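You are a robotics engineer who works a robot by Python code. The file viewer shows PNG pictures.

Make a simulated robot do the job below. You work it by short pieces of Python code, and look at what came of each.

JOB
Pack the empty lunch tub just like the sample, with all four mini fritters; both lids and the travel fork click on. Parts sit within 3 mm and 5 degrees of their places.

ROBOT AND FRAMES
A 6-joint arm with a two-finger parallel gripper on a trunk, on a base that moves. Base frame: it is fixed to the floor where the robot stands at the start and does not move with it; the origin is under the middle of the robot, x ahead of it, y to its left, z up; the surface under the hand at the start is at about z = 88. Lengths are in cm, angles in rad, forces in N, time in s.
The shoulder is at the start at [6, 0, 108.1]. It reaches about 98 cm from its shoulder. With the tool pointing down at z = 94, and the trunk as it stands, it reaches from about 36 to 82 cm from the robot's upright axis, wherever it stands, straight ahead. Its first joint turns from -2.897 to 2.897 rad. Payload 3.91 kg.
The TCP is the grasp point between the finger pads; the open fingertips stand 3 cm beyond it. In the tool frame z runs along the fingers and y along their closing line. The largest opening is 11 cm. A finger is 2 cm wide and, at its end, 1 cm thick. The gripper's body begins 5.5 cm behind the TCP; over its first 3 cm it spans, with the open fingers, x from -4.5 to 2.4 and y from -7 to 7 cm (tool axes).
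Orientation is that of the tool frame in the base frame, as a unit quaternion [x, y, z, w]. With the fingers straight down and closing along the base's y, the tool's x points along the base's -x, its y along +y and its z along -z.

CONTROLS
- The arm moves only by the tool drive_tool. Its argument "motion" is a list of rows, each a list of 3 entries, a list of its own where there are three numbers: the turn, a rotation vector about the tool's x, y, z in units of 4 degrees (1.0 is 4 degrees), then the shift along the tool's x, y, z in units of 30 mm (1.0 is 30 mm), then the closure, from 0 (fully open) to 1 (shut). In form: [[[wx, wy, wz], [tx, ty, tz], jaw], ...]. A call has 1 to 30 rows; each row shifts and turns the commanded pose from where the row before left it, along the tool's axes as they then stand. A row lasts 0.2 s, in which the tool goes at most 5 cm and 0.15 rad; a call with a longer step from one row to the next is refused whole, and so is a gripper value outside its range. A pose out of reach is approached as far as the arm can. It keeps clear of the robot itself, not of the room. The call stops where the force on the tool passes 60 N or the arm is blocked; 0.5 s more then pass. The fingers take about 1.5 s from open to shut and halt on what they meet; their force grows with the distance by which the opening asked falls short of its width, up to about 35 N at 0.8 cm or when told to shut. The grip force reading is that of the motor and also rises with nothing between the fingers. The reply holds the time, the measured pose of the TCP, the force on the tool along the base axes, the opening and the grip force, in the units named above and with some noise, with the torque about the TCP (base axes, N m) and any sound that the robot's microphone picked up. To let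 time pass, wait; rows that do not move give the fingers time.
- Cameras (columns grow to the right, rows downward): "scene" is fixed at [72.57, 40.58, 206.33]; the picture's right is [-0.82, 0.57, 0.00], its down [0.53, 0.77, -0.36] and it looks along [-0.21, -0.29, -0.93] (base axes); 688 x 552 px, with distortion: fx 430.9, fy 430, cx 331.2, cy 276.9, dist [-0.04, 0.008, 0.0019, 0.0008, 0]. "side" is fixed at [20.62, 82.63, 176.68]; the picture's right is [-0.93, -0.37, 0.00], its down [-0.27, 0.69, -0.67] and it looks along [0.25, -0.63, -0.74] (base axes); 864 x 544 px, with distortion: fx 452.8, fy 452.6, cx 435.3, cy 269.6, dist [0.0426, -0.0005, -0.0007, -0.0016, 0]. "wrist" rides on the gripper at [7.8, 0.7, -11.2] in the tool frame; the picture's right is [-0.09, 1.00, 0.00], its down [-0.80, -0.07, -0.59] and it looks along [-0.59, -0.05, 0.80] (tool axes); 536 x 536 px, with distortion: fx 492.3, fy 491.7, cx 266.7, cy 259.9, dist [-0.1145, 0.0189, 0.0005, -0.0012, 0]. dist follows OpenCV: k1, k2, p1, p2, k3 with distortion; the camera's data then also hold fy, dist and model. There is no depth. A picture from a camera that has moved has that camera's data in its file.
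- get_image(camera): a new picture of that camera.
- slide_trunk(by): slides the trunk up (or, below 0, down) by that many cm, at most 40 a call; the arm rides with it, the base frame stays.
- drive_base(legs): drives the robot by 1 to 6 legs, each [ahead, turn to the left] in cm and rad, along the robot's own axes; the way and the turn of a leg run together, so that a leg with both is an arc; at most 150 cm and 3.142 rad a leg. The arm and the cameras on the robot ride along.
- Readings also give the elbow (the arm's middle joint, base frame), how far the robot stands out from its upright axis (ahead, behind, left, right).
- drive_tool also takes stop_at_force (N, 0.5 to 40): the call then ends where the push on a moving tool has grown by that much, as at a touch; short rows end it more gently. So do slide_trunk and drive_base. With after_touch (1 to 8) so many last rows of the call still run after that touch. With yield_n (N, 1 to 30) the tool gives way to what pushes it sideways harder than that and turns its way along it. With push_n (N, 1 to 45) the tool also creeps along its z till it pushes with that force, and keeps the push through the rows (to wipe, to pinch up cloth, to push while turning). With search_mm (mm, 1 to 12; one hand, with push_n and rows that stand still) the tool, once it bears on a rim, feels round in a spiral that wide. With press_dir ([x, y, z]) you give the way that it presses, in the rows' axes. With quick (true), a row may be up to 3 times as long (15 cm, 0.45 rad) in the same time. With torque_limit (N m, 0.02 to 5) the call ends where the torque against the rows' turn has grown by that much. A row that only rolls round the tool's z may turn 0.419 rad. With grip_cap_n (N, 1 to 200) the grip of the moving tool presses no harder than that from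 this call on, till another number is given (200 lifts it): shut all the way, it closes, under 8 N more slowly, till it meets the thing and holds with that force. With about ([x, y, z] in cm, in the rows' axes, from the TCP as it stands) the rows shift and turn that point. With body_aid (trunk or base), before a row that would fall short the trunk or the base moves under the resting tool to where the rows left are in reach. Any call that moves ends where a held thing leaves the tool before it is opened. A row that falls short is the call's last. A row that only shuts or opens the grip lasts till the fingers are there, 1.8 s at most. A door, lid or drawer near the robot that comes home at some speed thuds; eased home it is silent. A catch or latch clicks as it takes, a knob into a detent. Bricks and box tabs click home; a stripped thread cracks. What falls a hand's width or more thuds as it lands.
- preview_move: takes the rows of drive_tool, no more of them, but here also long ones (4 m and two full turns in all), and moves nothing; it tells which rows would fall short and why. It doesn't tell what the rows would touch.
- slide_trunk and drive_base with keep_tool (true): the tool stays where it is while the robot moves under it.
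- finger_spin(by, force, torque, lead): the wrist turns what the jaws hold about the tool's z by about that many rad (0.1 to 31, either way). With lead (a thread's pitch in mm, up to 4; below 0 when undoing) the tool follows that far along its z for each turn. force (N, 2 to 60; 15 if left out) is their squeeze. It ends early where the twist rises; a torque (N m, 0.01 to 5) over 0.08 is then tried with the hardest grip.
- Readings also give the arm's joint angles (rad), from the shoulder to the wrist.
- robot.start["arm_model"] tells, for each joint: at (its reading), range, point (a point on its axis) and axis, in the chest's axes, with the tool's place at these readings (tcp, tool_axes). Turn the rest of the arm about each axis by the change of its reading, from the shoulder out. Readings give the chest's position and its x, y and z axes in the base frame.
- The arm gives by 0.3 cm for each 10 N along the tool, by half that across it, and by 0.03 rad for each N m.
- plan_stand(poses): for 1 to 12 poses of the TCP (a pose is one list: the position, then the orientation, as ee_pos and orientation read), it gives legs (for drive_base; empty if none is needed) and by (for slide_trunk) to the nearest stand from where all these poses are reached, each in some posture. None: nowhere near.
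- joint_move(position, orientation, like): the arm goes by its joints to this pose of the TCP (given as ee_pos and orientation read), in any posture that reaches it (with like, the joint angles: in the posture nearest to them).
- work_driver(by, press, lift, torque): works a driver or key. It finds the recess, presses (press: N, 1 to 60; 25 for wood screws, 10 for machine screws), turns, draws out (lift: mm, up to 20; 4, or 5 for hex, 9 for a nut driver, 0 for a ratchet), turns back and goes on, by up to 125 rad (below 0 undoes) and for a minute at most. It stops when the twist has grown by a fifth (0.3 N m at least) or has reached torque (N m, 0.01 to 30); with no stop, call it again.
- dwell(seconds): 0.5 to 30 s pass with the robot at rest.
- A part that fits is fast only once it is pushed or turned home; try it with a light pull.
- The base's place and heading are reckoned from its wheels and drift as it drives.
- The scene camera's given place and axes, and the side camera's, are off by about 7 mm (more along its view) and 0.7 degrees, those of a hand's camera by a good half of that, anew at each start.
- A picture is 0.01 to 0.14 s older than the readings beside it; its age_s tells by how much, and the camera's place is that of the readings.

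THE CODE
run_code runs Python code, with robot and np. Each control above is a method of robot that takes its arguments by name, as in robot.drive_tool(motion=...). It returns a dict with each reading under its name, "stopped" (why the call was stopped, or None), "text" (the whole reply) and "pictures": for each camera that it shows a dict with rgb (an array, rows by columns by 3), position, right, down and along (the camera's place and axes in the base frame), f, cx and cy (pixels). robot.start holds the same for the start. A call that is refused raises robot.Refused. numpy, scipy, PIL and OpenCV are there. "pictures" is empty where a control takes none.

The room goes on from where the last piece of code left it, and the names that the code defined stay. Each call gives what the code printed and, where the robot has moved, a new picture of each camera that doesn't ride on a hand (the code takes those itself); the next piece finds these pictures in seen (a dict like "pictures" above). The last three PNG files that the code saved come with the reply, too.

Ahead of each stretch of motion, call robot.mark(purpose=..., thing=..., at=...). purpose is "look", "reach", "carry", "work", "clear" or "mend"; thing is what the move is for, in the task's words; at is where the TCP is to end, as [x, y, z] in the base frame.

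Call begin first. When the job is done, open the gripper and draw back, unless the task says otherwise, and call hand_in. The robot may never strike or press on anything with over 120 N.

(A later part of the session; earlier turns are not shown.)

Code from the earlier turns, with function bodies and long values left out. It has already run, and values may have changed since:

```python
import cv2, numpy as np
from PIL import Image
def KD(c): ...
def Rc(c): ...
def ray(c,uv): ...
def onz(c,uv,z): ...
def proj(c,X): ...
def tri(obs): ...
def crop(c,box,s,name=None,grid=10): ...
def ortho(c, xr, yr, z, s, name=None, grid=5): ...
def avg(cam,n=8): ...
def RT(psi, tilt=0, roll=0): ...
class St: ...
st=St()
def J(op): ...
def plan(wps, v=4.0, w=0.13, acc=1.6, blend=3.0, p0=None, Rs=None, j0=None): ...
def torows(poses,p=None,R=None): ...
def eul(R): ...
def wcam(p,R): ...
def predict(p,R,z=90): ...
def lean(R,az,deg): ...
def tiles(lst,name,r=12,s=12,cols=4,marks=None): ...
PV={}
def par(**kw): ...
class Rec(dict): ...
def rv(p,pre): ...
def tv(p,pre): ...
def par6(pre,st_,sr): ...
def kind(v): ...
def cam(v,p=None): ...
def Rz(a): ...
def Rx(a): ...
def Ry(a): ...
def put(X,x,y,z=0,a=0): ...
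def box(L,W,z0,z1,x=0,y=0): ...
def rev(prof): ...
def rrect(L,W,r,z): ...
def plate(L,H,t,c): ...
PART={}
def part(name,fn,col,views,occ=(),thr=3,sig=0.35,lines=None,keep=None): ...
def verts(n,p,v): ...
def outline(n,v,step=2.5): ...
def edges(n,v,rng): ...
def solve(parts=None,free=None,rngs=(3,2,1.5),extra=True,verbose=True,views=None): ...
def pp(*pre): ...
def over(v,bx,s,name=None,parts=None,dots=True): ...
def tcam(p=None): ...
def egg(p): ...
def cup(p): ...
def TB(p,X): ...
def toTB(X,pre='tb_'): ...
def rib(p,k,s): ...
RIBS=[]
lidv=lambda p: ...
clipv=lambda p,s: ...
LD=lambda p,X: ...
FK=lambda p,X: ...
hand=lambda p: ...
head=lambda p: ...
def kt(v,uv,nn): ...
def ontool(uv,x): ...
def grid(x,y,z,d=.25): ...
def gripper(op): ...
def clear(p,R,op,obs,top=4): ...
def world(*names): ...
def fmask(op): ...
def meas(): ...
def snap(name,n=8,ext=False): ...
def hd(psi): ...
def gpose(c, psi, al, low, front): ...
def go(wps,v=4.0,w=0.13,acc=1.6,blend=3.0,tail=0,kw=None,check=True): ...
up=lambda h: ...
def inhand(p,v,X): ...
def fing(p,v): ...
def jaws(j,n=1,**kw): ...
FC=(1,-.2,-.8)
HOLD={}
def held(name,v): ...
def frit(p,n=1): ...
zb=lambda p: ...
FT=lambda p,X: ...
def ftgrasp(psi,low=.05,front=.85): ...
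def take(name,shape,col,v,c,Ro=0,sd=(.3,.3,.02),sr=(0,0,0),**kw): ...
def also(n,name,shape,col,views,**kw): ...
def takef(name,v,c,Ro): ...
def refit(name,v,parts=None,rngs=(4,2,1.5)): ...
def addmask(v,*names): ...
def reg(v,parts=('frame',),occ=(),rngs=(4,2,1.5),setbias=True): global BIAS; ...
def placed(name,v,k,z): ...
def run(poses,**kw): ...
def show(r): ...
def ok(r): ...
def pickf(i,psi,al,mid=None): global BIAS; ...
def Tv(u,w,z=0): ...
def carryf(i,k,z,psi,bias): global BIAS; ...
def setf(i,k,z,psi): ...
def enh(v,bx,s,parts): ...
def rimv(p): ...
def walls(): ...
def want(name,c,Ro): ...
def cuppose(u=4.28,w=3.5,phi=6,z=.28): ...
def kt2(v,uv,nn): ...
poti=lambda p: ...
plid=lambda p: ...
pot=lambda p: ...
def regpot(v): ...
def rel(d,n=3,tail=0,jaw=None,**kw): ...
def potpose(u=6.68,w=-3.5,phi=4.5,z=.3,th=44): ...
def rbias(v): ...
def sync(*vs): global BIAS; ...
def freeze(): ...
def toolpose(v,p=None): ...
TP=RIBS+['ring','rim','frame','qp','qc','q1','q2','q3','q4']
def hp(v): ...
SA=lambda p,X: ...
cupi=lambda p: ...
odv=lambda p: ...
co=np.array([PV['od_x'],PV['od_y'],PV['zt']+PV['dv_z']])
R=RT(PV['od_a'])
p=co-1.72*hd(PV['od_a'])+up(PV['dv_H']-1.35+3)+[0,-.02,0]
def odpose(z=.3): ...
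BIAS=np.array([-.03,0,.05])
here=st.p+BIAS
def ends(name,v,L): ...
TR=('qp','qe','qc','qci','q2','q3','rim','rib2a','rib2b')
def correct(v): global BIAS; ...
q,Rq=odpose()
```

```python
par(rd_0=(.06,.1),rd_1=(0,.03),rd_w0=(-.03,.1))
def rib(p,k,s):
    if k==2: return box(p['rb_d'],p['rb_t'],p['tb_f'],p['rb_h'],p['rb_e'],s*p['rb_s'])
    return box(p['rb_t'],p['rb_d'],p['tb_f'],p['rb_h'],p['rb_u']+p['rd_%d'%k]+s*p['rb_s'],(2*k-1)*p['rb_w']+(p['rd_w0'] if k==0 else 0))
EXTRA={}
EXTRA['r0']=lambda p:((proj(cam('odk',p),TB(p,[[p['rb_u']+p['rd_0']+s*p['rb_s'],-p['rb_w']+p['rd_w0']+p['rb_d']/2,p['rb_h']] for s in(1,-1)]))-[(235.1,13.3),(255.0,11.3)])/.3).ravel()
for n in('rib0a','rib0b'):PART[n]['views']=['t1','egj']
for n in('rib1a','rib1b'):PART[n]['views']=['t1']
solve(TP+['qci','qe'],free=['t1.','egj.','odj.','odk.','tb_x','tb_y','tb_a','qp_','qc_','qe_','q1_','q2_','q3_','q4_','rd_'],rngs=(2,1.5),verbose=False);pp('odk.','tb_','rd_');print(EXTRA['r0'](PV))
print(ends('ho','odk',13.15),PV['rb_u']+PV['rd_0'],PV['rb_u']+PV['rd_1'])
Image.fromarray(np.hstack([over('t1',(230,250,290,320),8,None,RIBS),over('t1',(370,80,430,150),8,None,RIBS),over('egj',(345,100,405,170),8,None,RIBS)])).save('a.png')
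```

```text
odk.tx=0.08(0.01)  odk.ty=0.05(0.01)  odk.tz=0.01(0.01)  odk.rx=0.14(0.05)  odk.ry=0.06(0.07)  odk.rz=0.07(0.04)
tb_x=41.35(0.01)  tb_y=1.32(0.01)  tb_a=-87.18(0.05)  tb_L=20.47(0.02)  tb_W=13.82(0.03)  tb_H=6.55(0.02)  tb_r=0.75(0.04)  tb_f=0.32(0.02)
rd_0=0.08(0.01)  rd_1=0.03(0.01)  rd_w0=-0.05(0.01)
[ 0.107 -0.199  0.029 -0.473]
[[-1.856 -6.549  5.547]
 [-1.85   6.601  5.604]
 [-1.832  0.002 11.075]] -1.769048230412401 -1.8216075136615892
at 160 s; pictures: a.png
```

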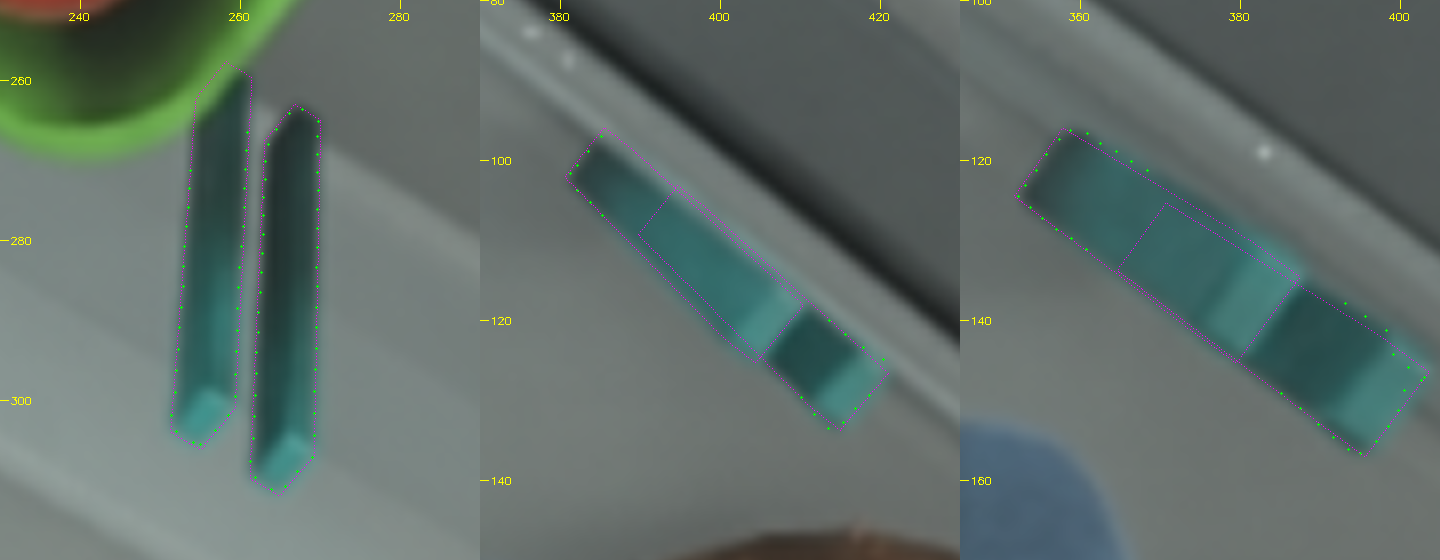

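```python
BIAS=toolpose('odk')[0]-st.p
q=q+Tv(.06,-.025)+BIAS*[1,1,0];Rq=Rz(.15)@Rq
robot.mark(purpose='work',thing='orange divider',at=q.tolist())
ps=plan([(q-BIAS+up(5.17),Rq,None)],v=.2,acc=.5)
ps+=plan([(q-BIAS+up(4.5),Rq,None)],v=.2,acc=.5,p0=ps[-1][0],Rs=Rq)
ps+=plan([(q-BIAS+up(.3),Rq,None)],v=.5,acc=.5,p0=ps[-1][0],Rs=Rq)
ps+=plan([(q-BIAS+up(-.3),Rq,None)],v=.2,acc=.5,p0=ps[-1][0],Rs=Rq)
r=run(ps+[ps[-1]],stop_at_force=5)
snap('odl');refit('ho','odl');reg('odl',TR,occ=['ho'],rngs=(8,3,1.5));print(ends('ho','odl',13.15))
over('odl',(0,0,536,350),2.4,'a.png',['ho','qe']+TP)
```

```text
t 164.1 pos [39.57, 3.08, 95.64] cmd [39.49  3.02 95.37] ypr [ 2.64 -0.23 -0.01] F [0.6, 0.5, 5.2] T [0.01, 0.11, 0.05] open 0.18 grip 35.0
odl tcp from cam [39.51  2.94 95.53] [ 2.7  -0.3   0.12] bias [ 0.02 -0.07  0.16] [ 0.13 -0.13 -0.1 ]
ho/odl n89 0.11
ho_tx=0.11(0.04)  ho_ty=-0.13(0.01)  ho_tz=0.01(0.10)  ho_rx=0.06(0.11)  ho_ry=0.00(0.15)  ho_rz=-0.20(0.18)
qp/odl n104 0.39; qe/odl n80 0.45; qc/odl n55 0.10; qci/odl n95 0.13; q2/odl n80 0.39; q3/odl n25 0.22; rim/odl n20 0.77
odl.tx=0.08(0.01)  odl.ty=0.05(0.01)  odl.tz=-0.00(0.01)  odl.rx=0.08(0.05)  odl.ry=0.10(0.06)  odl.rz=0.01(0.03)
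bias [ 0.1  -0.02  0.16] [ 0.2  -0.04 -0.09]
[[-1.769 -6.438  0.128]
 [-1.761  6.712  0.141]
 [-1.761  0.131  5.635]]
at 164 s; pictures: scene, side, a.png
```

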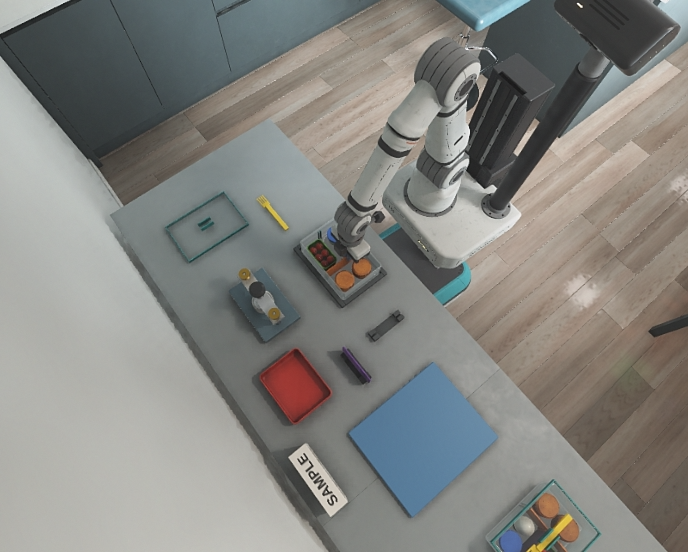

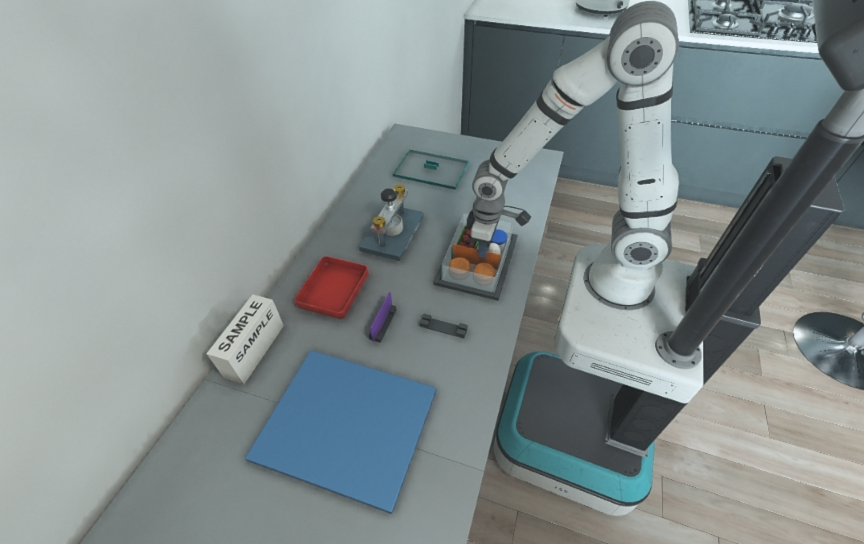

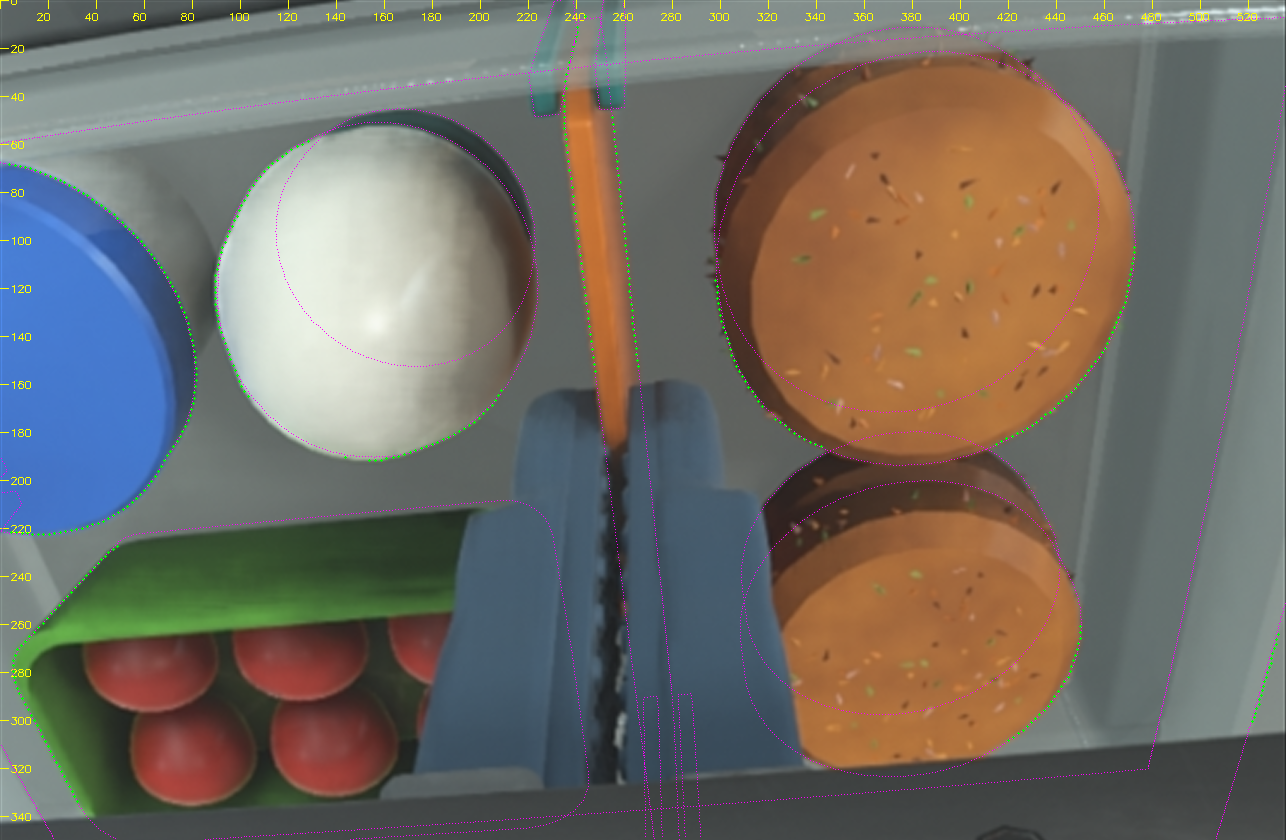

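```python
p0=st.p.copy()
r=run([(p0+up(z),st.R,1.) for z in(-.2,-.4,-.4)]+[(p0+up(.2)+Tv(-.02,-.05),st.R,1.)])
robot.mark(purpose='clear',thing='orange divider',at=(st.p+up(5)).tolist())
jaws(J(.95));snap('odm')
over('odm',(0,0,536,350),2,'a.png',['ho','qe']+TP)
ob=dict(walls(),**world('qc','qp','qe'));ob['od']=verts('ho',PV,'odl')
for u in(2.5,3,3.5,4.15,5,5.8):print(u,clear(TB(PV,[u,0,7.45]),RT(92.8),1.3,ob,3))
```

```text
t 165.2 pos [39.53, 3.12, 95.65] cmd [39.44  3.03 95.57] ypr [ 2.86 -0.46 -0.01] F [-0.5, -1.9, 2.4] T [-0.04, 0.09, 0.06] open 0.18 grip 35.0
t 165.9 pos [39.48, 3.11, 95.64] cmd [39.44  3.03 95.57] ypr [ 2.86 -0.46 -0.01] F [-0.7, -0.1, 0.7] T [0.01, -0.01, 0.02] open 1.0 grip 0.1
    ['mean force: [0.34, -0.22, 0.66]']
odm tcp from cam [39.57  2.9  95.57] [ 2.79 -0.42 -0.  ] bias [ 0.13 -0.13 -0.  ] [ 0.01 -0.26 -0.02]
2.5 [('qe', 0.22), ('qc', 0.66), ('qp', 1.12)]
3 [('qe', 0.29), ('qc', 0.66), ('qp', 0.71)]
3.5 [('qp', 0.39), ('qe', 0.47), ('qc', 0.66)]
4.15 [('qp', 0.14), ('qc', 0.66), ('qe', 0.83)]
5 [('qp', 0.14), ('qc', 0.66), ('qe', 1.41)]
5.8 [('qp', 0.14), ('qc', 0.66), ('qe', 2.04)]
at 166 s; pictures: scene, side, a.png
```

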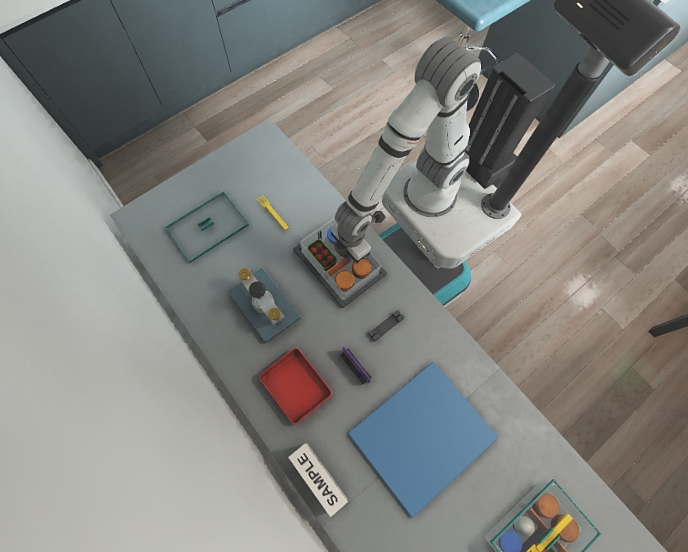

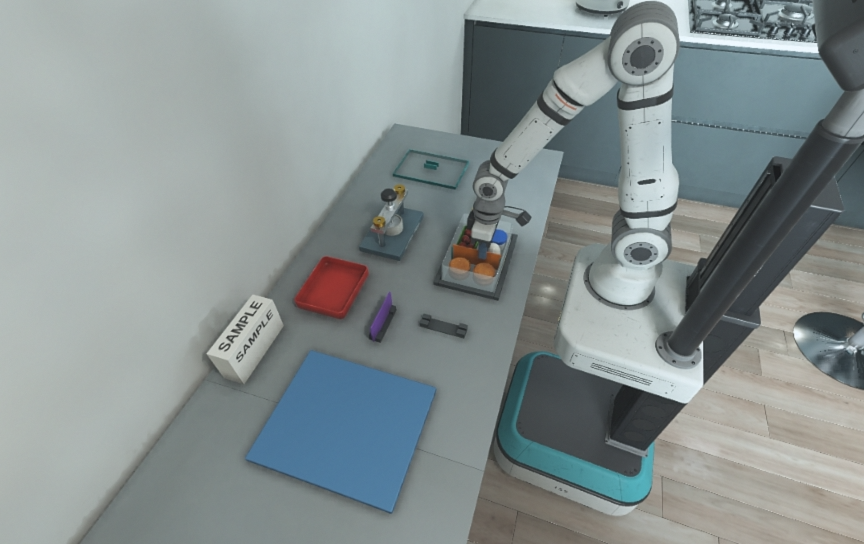

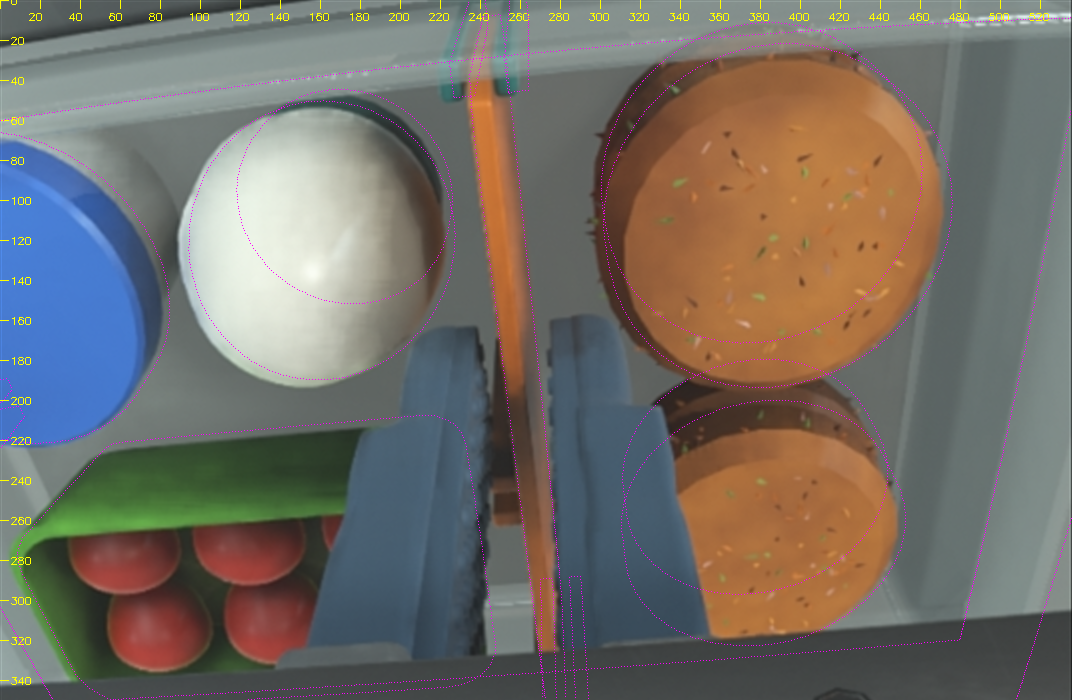

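```python
pdv=lambda p:plate(p['pd_L'],p['dv_H'],p['dv_t'],p['dv_c'])
psi=PV['pd_a']-180;cd=np.array([PV['pd_x'],PV['pd_y'],PV['zt']+PV['dv_z']]);R=RT(psi);p=cd-1.1*hd(psi)+up(PV['dv_H']-1.25+3)
robot.mark(purpose='reach',thing='purple divider',at=p.tolist())
BIAS=np.array([.08,-.02,0]);here=st.p+BIAS
ok(go([(here+up(2.6),None,None),(here+[.8,1.0,5.5],RT(-5),J(3.2))],blend=1,v=2.5,acc=1.0))
snap('t2')
ok(go([([p[0],p[1],101],R,None),(p+up(2.5),R,None)],blend=2.5,v=3.8,acc=1.2))
snap('pda')
par(pd_x=(PV['pd_x'],.05),pd_y=(PV['pd_y'],.1),pd_a=(PV['pd_a'],.3),pd_l=(0,1))
PART['pd']['views']=['pda']
solve(['pd'],free=['pda.','pd_x','pd_y','pd_a','pd_l'],extra=False,rngs=(9,5,3,2));pp('pda.','pd_')
over('pda',(0,0,536,350),2,'a.png',['pd','pb1','pb2'])
par(qo_u=(-1.79,.1),qo_w=(.05,.1),qo_a=(0,.3),qo_l=(0,1),qo_z=(.28,.05),od_rs=(.35,.02),od_rt=(.27,.02),od_rh=(5,.1),od_rx=(0,.02))
QO=lambda p,X:TB(p,put(X@Rx(p['qo_l']).T,p['qo_u'],p['qo_w'],p['qo_z'],90+p['qo_a']))
part('qo',lambda p:QO(p,odv(p)),FC,['t2'],occ=['qe','qo1','qo2'],keep=lambda v,uv,nn:(uv[:,1]>25)|(v!='t2'))
for k,s in((1,-1),(2,1)):part('qo%d'%k,lambda p,s=s:QO(p,box(p['od_rt'],p['od_rd'],.3,p['od_rh'],p['od_rx']+s*p['od_rs'],-p['dv_t']/2-p['od_rd']/2)),FC,[],occ=['qo'])
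PART['qe']['occ']=[];reg('t2',TR,rngs=(7,3,1.5),setbias=False)
solve(['qo'],free=['qo_'],extra=False);pp('qo_')
over('t2',(0,0,536,350),2.4,'b.png',['qe','qo','qo1','qo2']+TP)
```

```text
rows 5 t 167.3 pos [40.04, 4.05, 101.18] cmd [ 40.24   4.03 101.07] ypr [-5.04 -0.57  0.03] F [-0.3, -0.9, 0.0] T [-0.05, -0.01, -0.01] open 3.22 grip 0.1
t2 tcp from cam [ 40.15   3.99 100.98] [-5.21 -0.65  0.05] bias [-0.09 -0.04 -0.09] [-0.01 -0.66 -0.21]
rows 15 t 170.8 pos [55.77, 30.18, 98.29] cmd [55.82 30.07 98.17] ypr [-86.92  -0.01   0.32] F [0.1, -0.2, 0.4] T [0.03, -0.01, 0.02] open 3.22 grip 0.0
pda tcp from cam [55.82 30.06 98.15] [-86.94  -0.03   0.54] bias [ 0.   -0.01 -0.02] [-0.   -0.55  0.07]
pd/pda n195 0.13
pda.tx=0.02(0.06)  pda.ty=0.05(0.08)  pda.tz=-0.04(0.08)  pda.rx=0.01(0.10)  pda.ry=-0.01(0.10)  pda.rz=-0.01(0.10)
pd_x=55.95(0.05)  pd_y=28.89(0.08)  pd_a=93.11(0.11)  pd_L=11.37(0.03)  pd_l=0.36(0.56)
qp/t2 n109 0.36; qe/t2 n83 0.29; qc/t2 n145 0.34; qci/t2 n110 0.20; q2/t2 n92 0.19; q3/t2 n41 0.13; rim/t2 n110 0.21; rib2a/t2 n30 0.12; rib2b/t2 n50 0.14
t2.tx=0.03(0.01)  t2.ty=0.06(0.01)  t2.tz=0.08(0.01)  t2.rx=0.03(0.06)  t2.ry=0.09(0.07)  t2.rz=0.04(0.03)
bias [-15.64 -26.02   2.88] [-0.39 -0.47 81.85]
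qo/t2 n202 0.12
qo_u=-1.82(0.01)  qo_w=0.02(0.07)  qo_a=0.12(0.08)  qo_l=0.01(0.11)  qo_z=0.27(0.05)
at 171 s; pictures: scene, side, a.png, b.png
```

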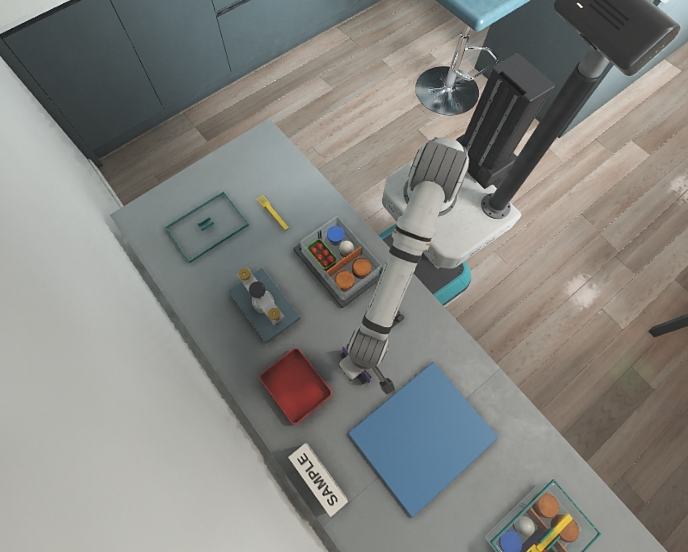

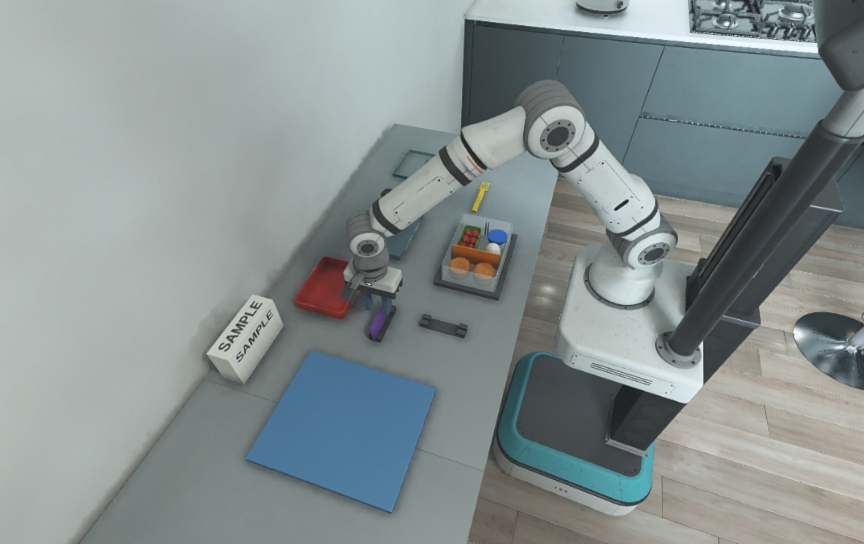

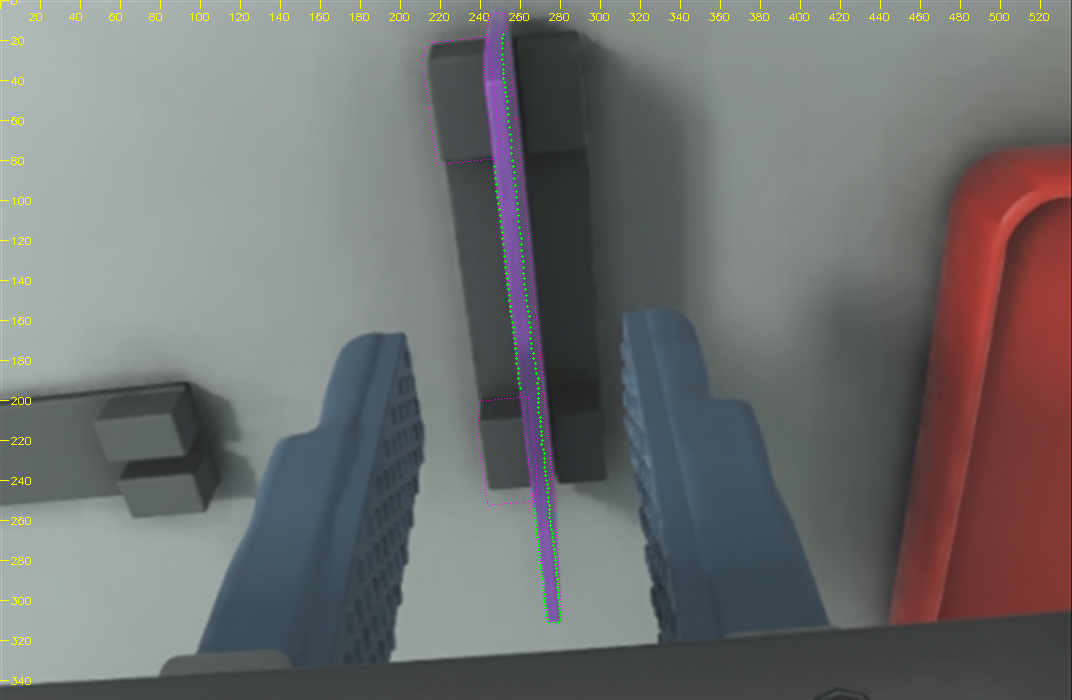

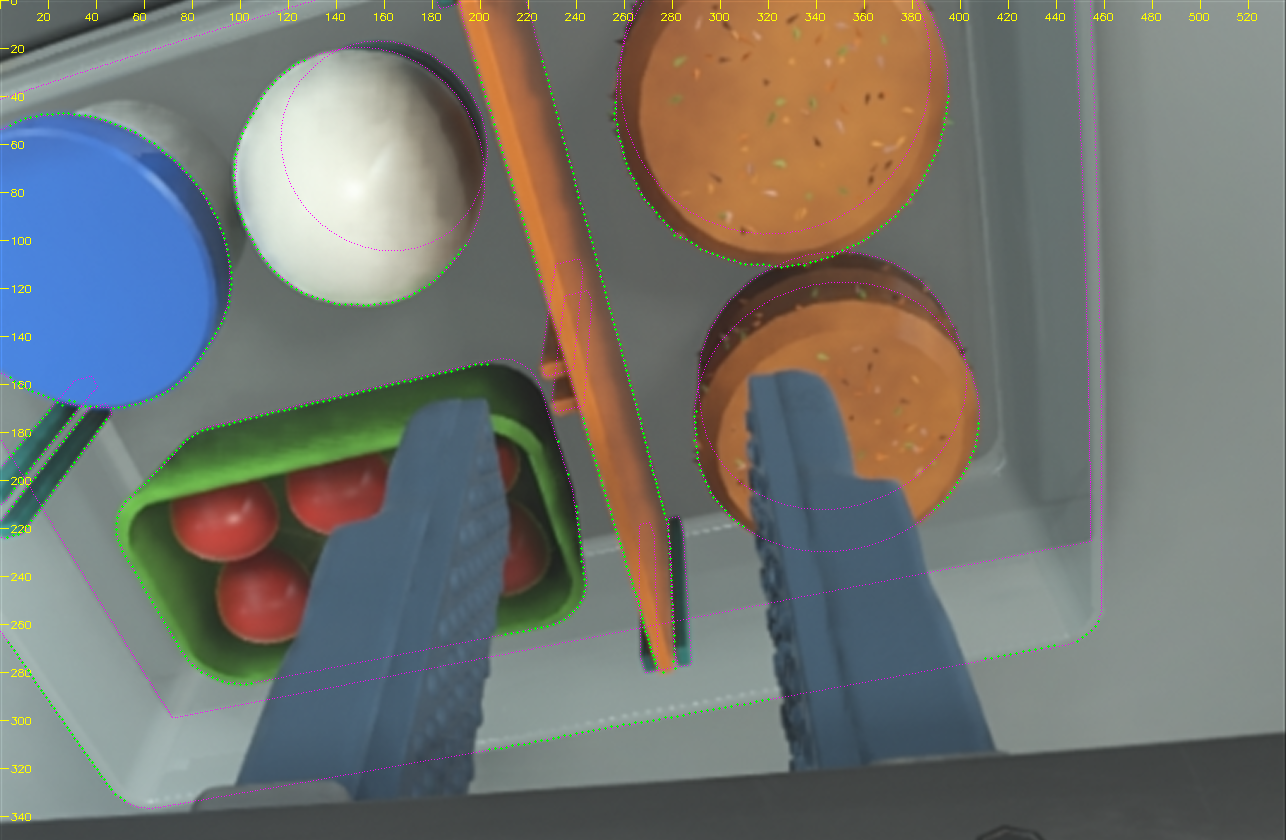

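```python
import inspect
print(st.p, st.jaw, BIAS)
pp('pd_');pp('dv_');pp('tb_')
```

```text
[55.822 30.071 98.173] 0.709090909090909 [ 0.08 -0.02  0.  ]
pd_x=55.95(0.05)  pd_y=28.89(0.08)  pd_a=93.11(0.11)  pd_L=11.37(0.03)  pd_l=0.36(0.56)
dv_H=5.53(0.03)  dv_t=0.30(0.02)  dv_c=0.49(0.04)  dv_z=0.30(0.04)
tb_x=41.35(0.01)  tb_y=1.32(0.01)  tb_a=-87.18(0.05)  tb_L=20.47(0.02)  tb_W=13.82(0.03)  tb_H=6.55(0.02)  tb_r=0.75(0.04)  tb_f=0.32(0.02)
at 171 s; pictures: none, as the robot has not moved
```

```python
over('pda',(0,0,536,536),2,'a.png')
print([n for n in PART if 'pda' in PART[n]['views']])
```

```text
['pd']
at 171 s; pictures: a.png
```

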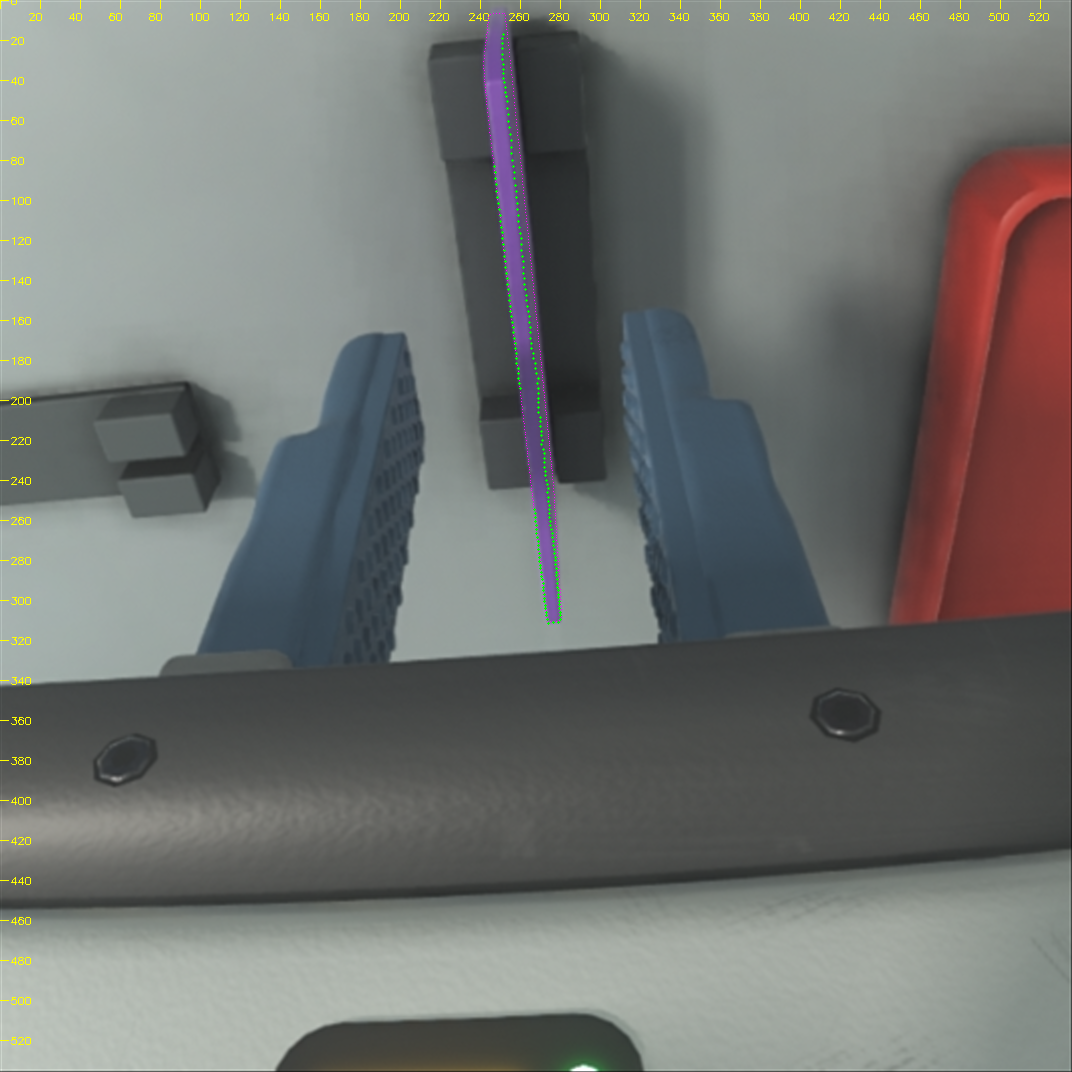

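```python
BIAS=toolpose('pda')[0]-st.p; sync('t2','pda')
psi=PV['pd_a']-180; cd=np.array([PV['pd_x'],PV['pd_y']+.04,PV['zt']+PV['dv_z']]); R=RT(psi)
p=cd-1.15*hd(psi)+up(PV['dv_H']-1.25+3)
print(p,psi)
robot.mark(purpose='reach',thing='purple divider',at=[float(a) for a in p])
ok(go([(p,R,J(2.0))],v=1,acc=.5))
r=jaws(1.,grip_cap_n=200)
snap('pdg')
take('hv',pdv,(.3,-1,.7),'pdg',cd,psi,sd=(.2,.1,.1),sr=(.4,.15,.4))
refit('hv','pdg')
over('pdg',(130,0,400,400),2.6,'a.png',parts=['hv'])
```

```text
synced [ 0.013 -0.557 -0.054]
[55.892 30.075 95.673] -86.89253058333973
rows 5 t 172.3 pos [55.86, 30.12, 95.93] cmd [55.89 30.07 95.67] ypr [-86.92  -0.15  -0.33] F [0.1, 0.7, -0.2] T [0.01, 0.01, 0.02] open 2.11 grip 0.0
t 173.0 pos [55.8, 30.14, 95.81] cmd [55.89 30.07 95.67] ypr [-86.92  -0.15  -0.33] F [0.7, 0.2, 0.1] T [-0.06, 0.01, 0.01] open 0.16 grip 34.8
    ['mean force: [0.06, -0.05, -0.16]']
pdg tcp from cam [55.88 29.96 95.82] [-86.93  -0.25  -0.17] bias [-0.01 -0.11  0.14] [-0.26  0.15 -0.04]
hv/pdg n106 0.13
hv_tx=0.05(0.02)  hv_ty=-0.01(0.01)  hv_tz=0.01(0.10)  hv_rx=0.20(0.10)  hv_ry=0.01(0.15)  hv_rz=0.06(0.16)
at 173 s; pictures: scene, side, a.png
```

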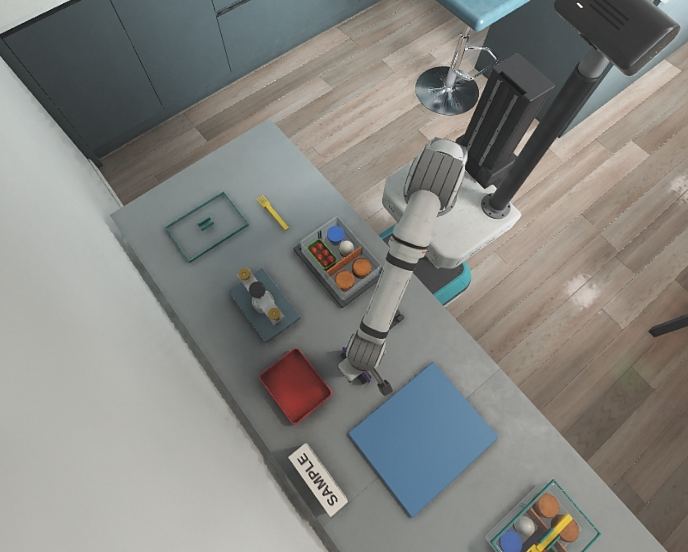

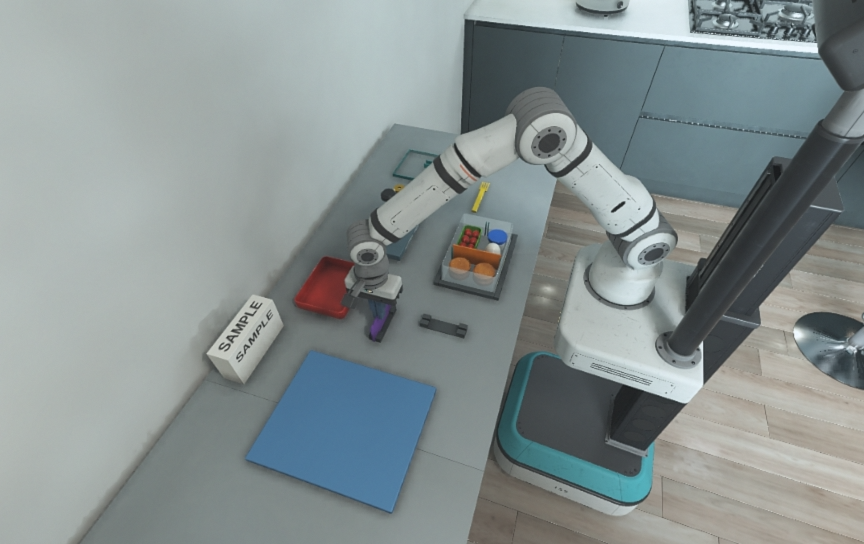

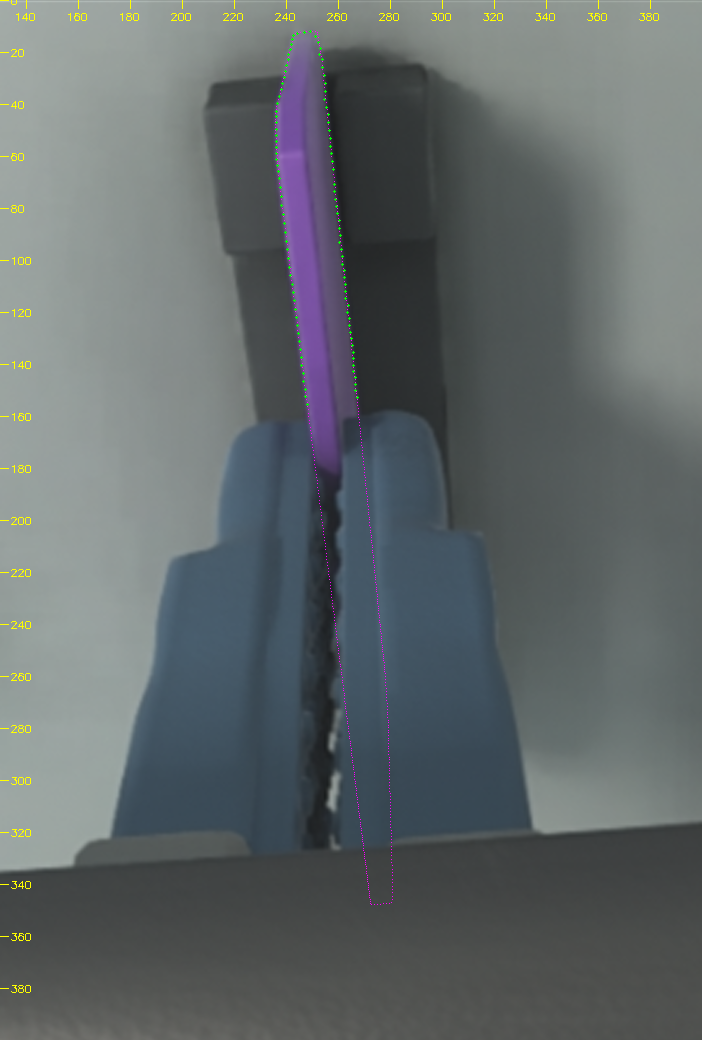

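```python
print(HOLD['hv'](PV)[0], eul(HOLD['hv'](PV)[1]) )
ct=TB(PV,[4.13,0.01,.3]); ct=np.array(ct).reshape(3)
pt,Rt=want('hv',ct,PV['tb_a']); print(ct,pt,eul(Rt))
robot.mark(purpose='carry',thing='purple divider',at=[float(a) for a in pt])
p0=st.p.copy()
ok(go([(p0+up(9),None,None),(pt+up(9),Rt,None),(pt+up(6.7),Rt,None)],v=3.5,acc=1.0,blend=[2.5,1.8],tail=1))
snap('pd1')
refit('hv','pd1')
reg('pd1',TR,occ=['hv'])
print(ends('hv','pd1',11.37))
over('pd1',(0,0,536,340),2.2,'a.png',parts=list(TR)+['hv','qo','qo1','qo2'])
```

```text
[-1.054  0.027  7.417] [-0.1   0.26 -0.37]
[41.558 -2.807 88.397] [41.527 -1.719 95.809] [-87.28  -0.26  -0.37]
rows 18 t 176.8 pos [41.46, -1.73, 102.72] cmd [ 41.53  -1.72 102.51] ypr [-87.41  -0.31  -0.66] F [0.2, 0.7, 0.4] T [-0.04, 0.01, -0.01] open 0.16 grip 35.5
pd1 tcp from cam [ 41.48  -1.74 102.7 ] [-87.53  -0.41  -0.56] bias [-0.05 -0.02  0.19] [-0.16  0.18 -0.26]
hv/pd1 n104 0.12
hv_tx=0.05(0.02)  hv_ty=-0.05(0.01)  hv_tz=0.00(0.10)  hv_rx=-0.14(0.10)  hv_ry=0.00(0.15)  hv_rz=0.00(0.16)
qp/pd1 n77 0.62; qe/pd1 n68 0.31; qc/pd1 n165 0.08; qci/pd1 n168 0.36; rim/pd1 n168 0.74
pd1.tx=0.11(0.02)  pd1.ty=-0.01(0.02)  pd1.tz=-0.02(0.01)  pd1.rx=-0.05(0.09)  pd1.ry=0.07(0.08)  pd1.rz=0.02(0.06)
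bias [ 0.06 -0.03  0.17] [-0.21  0.25 -0.24]
[[-1.498  0.029  7.147]
 [ 9.871 -0.031  7.188]
 [ 4.167  0.057 12.667]]
at 177 s; pictures: scene, side, a.png
```

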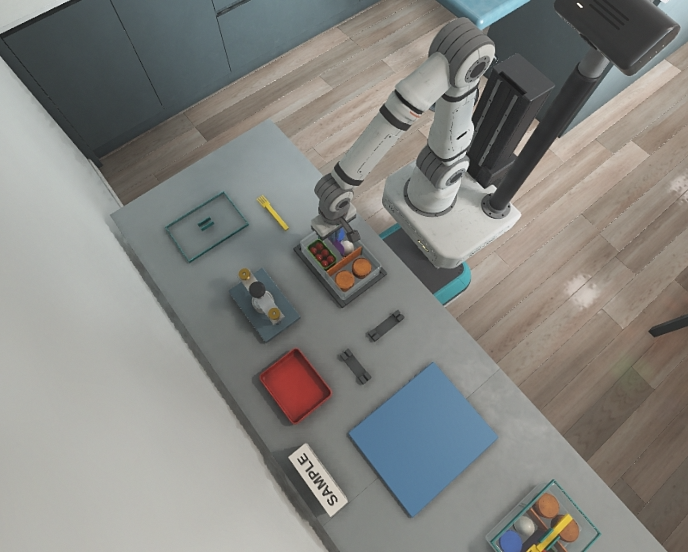

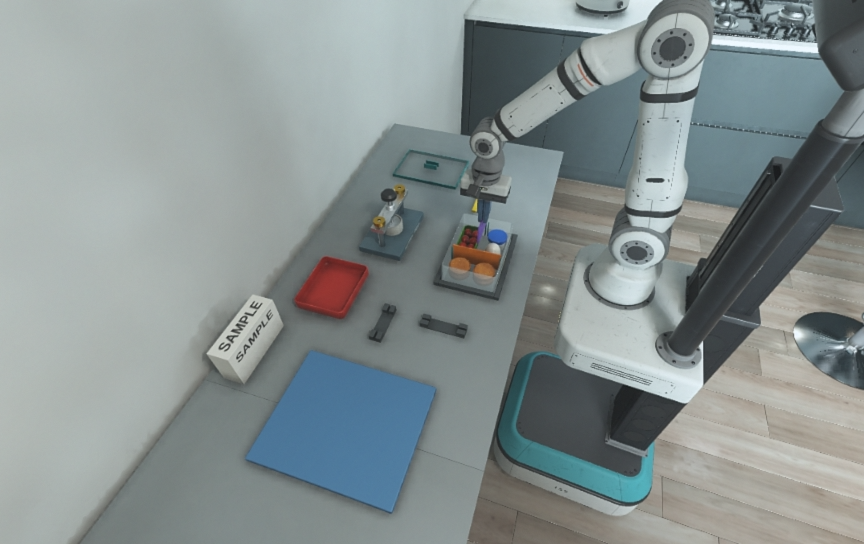

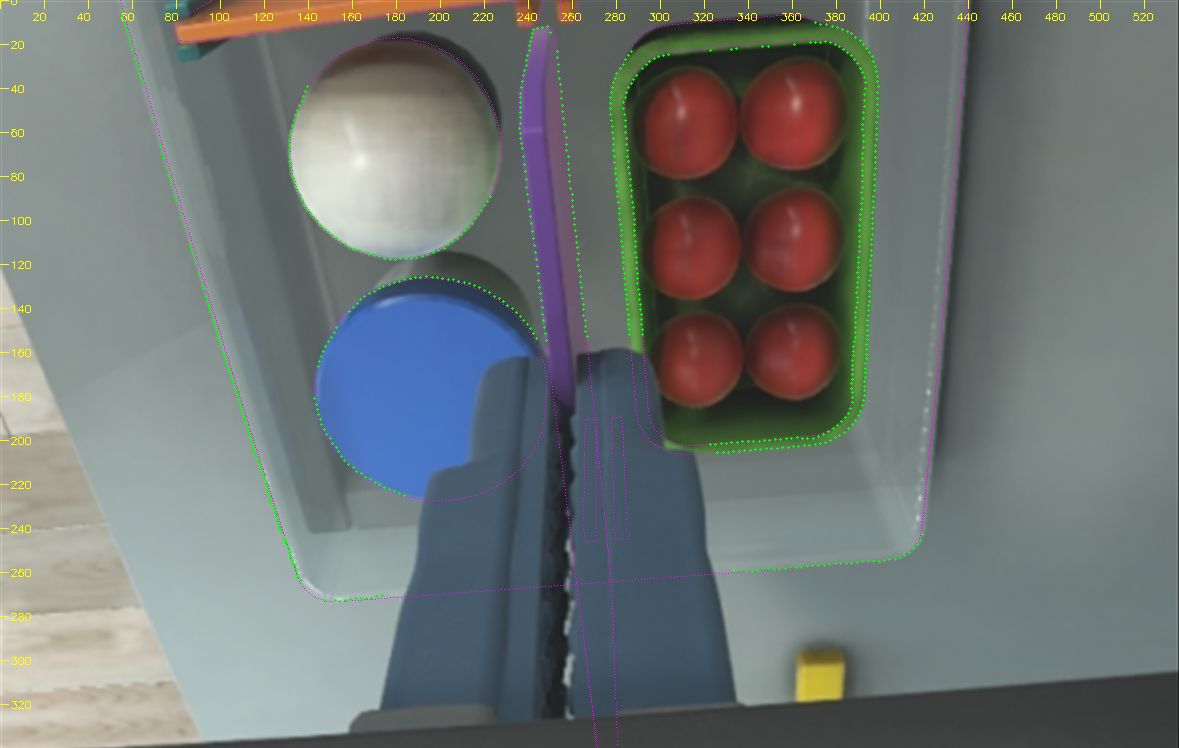

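```python
correct('pd1')
pt,Rt=want('hv',ct,PV['tb_a']); print(pt,eul(Rt))
r=go([(pt+up(6.45),Rt,None),(pt+up(5.3),Rt,None)],v=.5,acc=.3,blend=.2,tail=1,kw=dict(stop_at_force=5))
snap('pd2')
refit('hv','pd2')
reg('pd2',TR,occ=['hv'])
print(ends('hv','pd2',11.37))
over('pd2',(0,0,536,340),2.2,'a.png',parts=list(TR)+['hv','qo','qo1','qo2'])
over('pd2',(200,0,300,70),10,'b.png',parts=['hv','qo','qo1','qo2'],dots=False)
```

```text
synced [-0.211  0.254 -0.237]
[41.514 -1.72  95.82 ] [-87.21  -0.26  -0.03]
rows 6 t 178.2 pos [41.41, -1.69, 101.21] cmd [ 41.51  -1.72 101.12] ypr [-86.92  -0.32  -0.01] F [0.1, -0.6, 0.4] T [0.02, 0.0, -0.01] open 0.16 grip 35.3
pd2 tcp from cam [ 41.45  -1.73 101.06] [-86.84  -0.2    0.2 ] bias [-0.06 -0.01 -0.05] [ 0.07 -0.22  0.37]
hv/pd2 n105 0.13
hv_tx=0.05(0.02)  hv_ty=-0.05(0.01)  hv_tz=0.00(0.10)  hv_rx=-0.17(0.10)  hv_ry=0.01(0.15)  hv_rz=-0.01(0.16)
qp/pd2 n77 0.65; qe/pd2 n72 0.26; qc/pd2 n167 0.14; qci/pd2 n174 0.52; rim/pd2 n160 0.71
pd2.tx=0.02(0.02)  pd2.ty=0.02(0.02)  pd2.tz=0.04(0.01)  pd2.rx=-0.08(0.09)  pd2.ry=0.05(0.08)  pd2.rz=-0.07(0.05)
bias [-0.04  0.01 -0.02] [-0.01 -0.17  0.31]
[[-1.563 -0.036  5.583]
 [ 9.807  0.023  5.586]
 [ 4.12  -0.02  11.084]]
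at 178 s; pictures: scene, side, a.png, b.png
```

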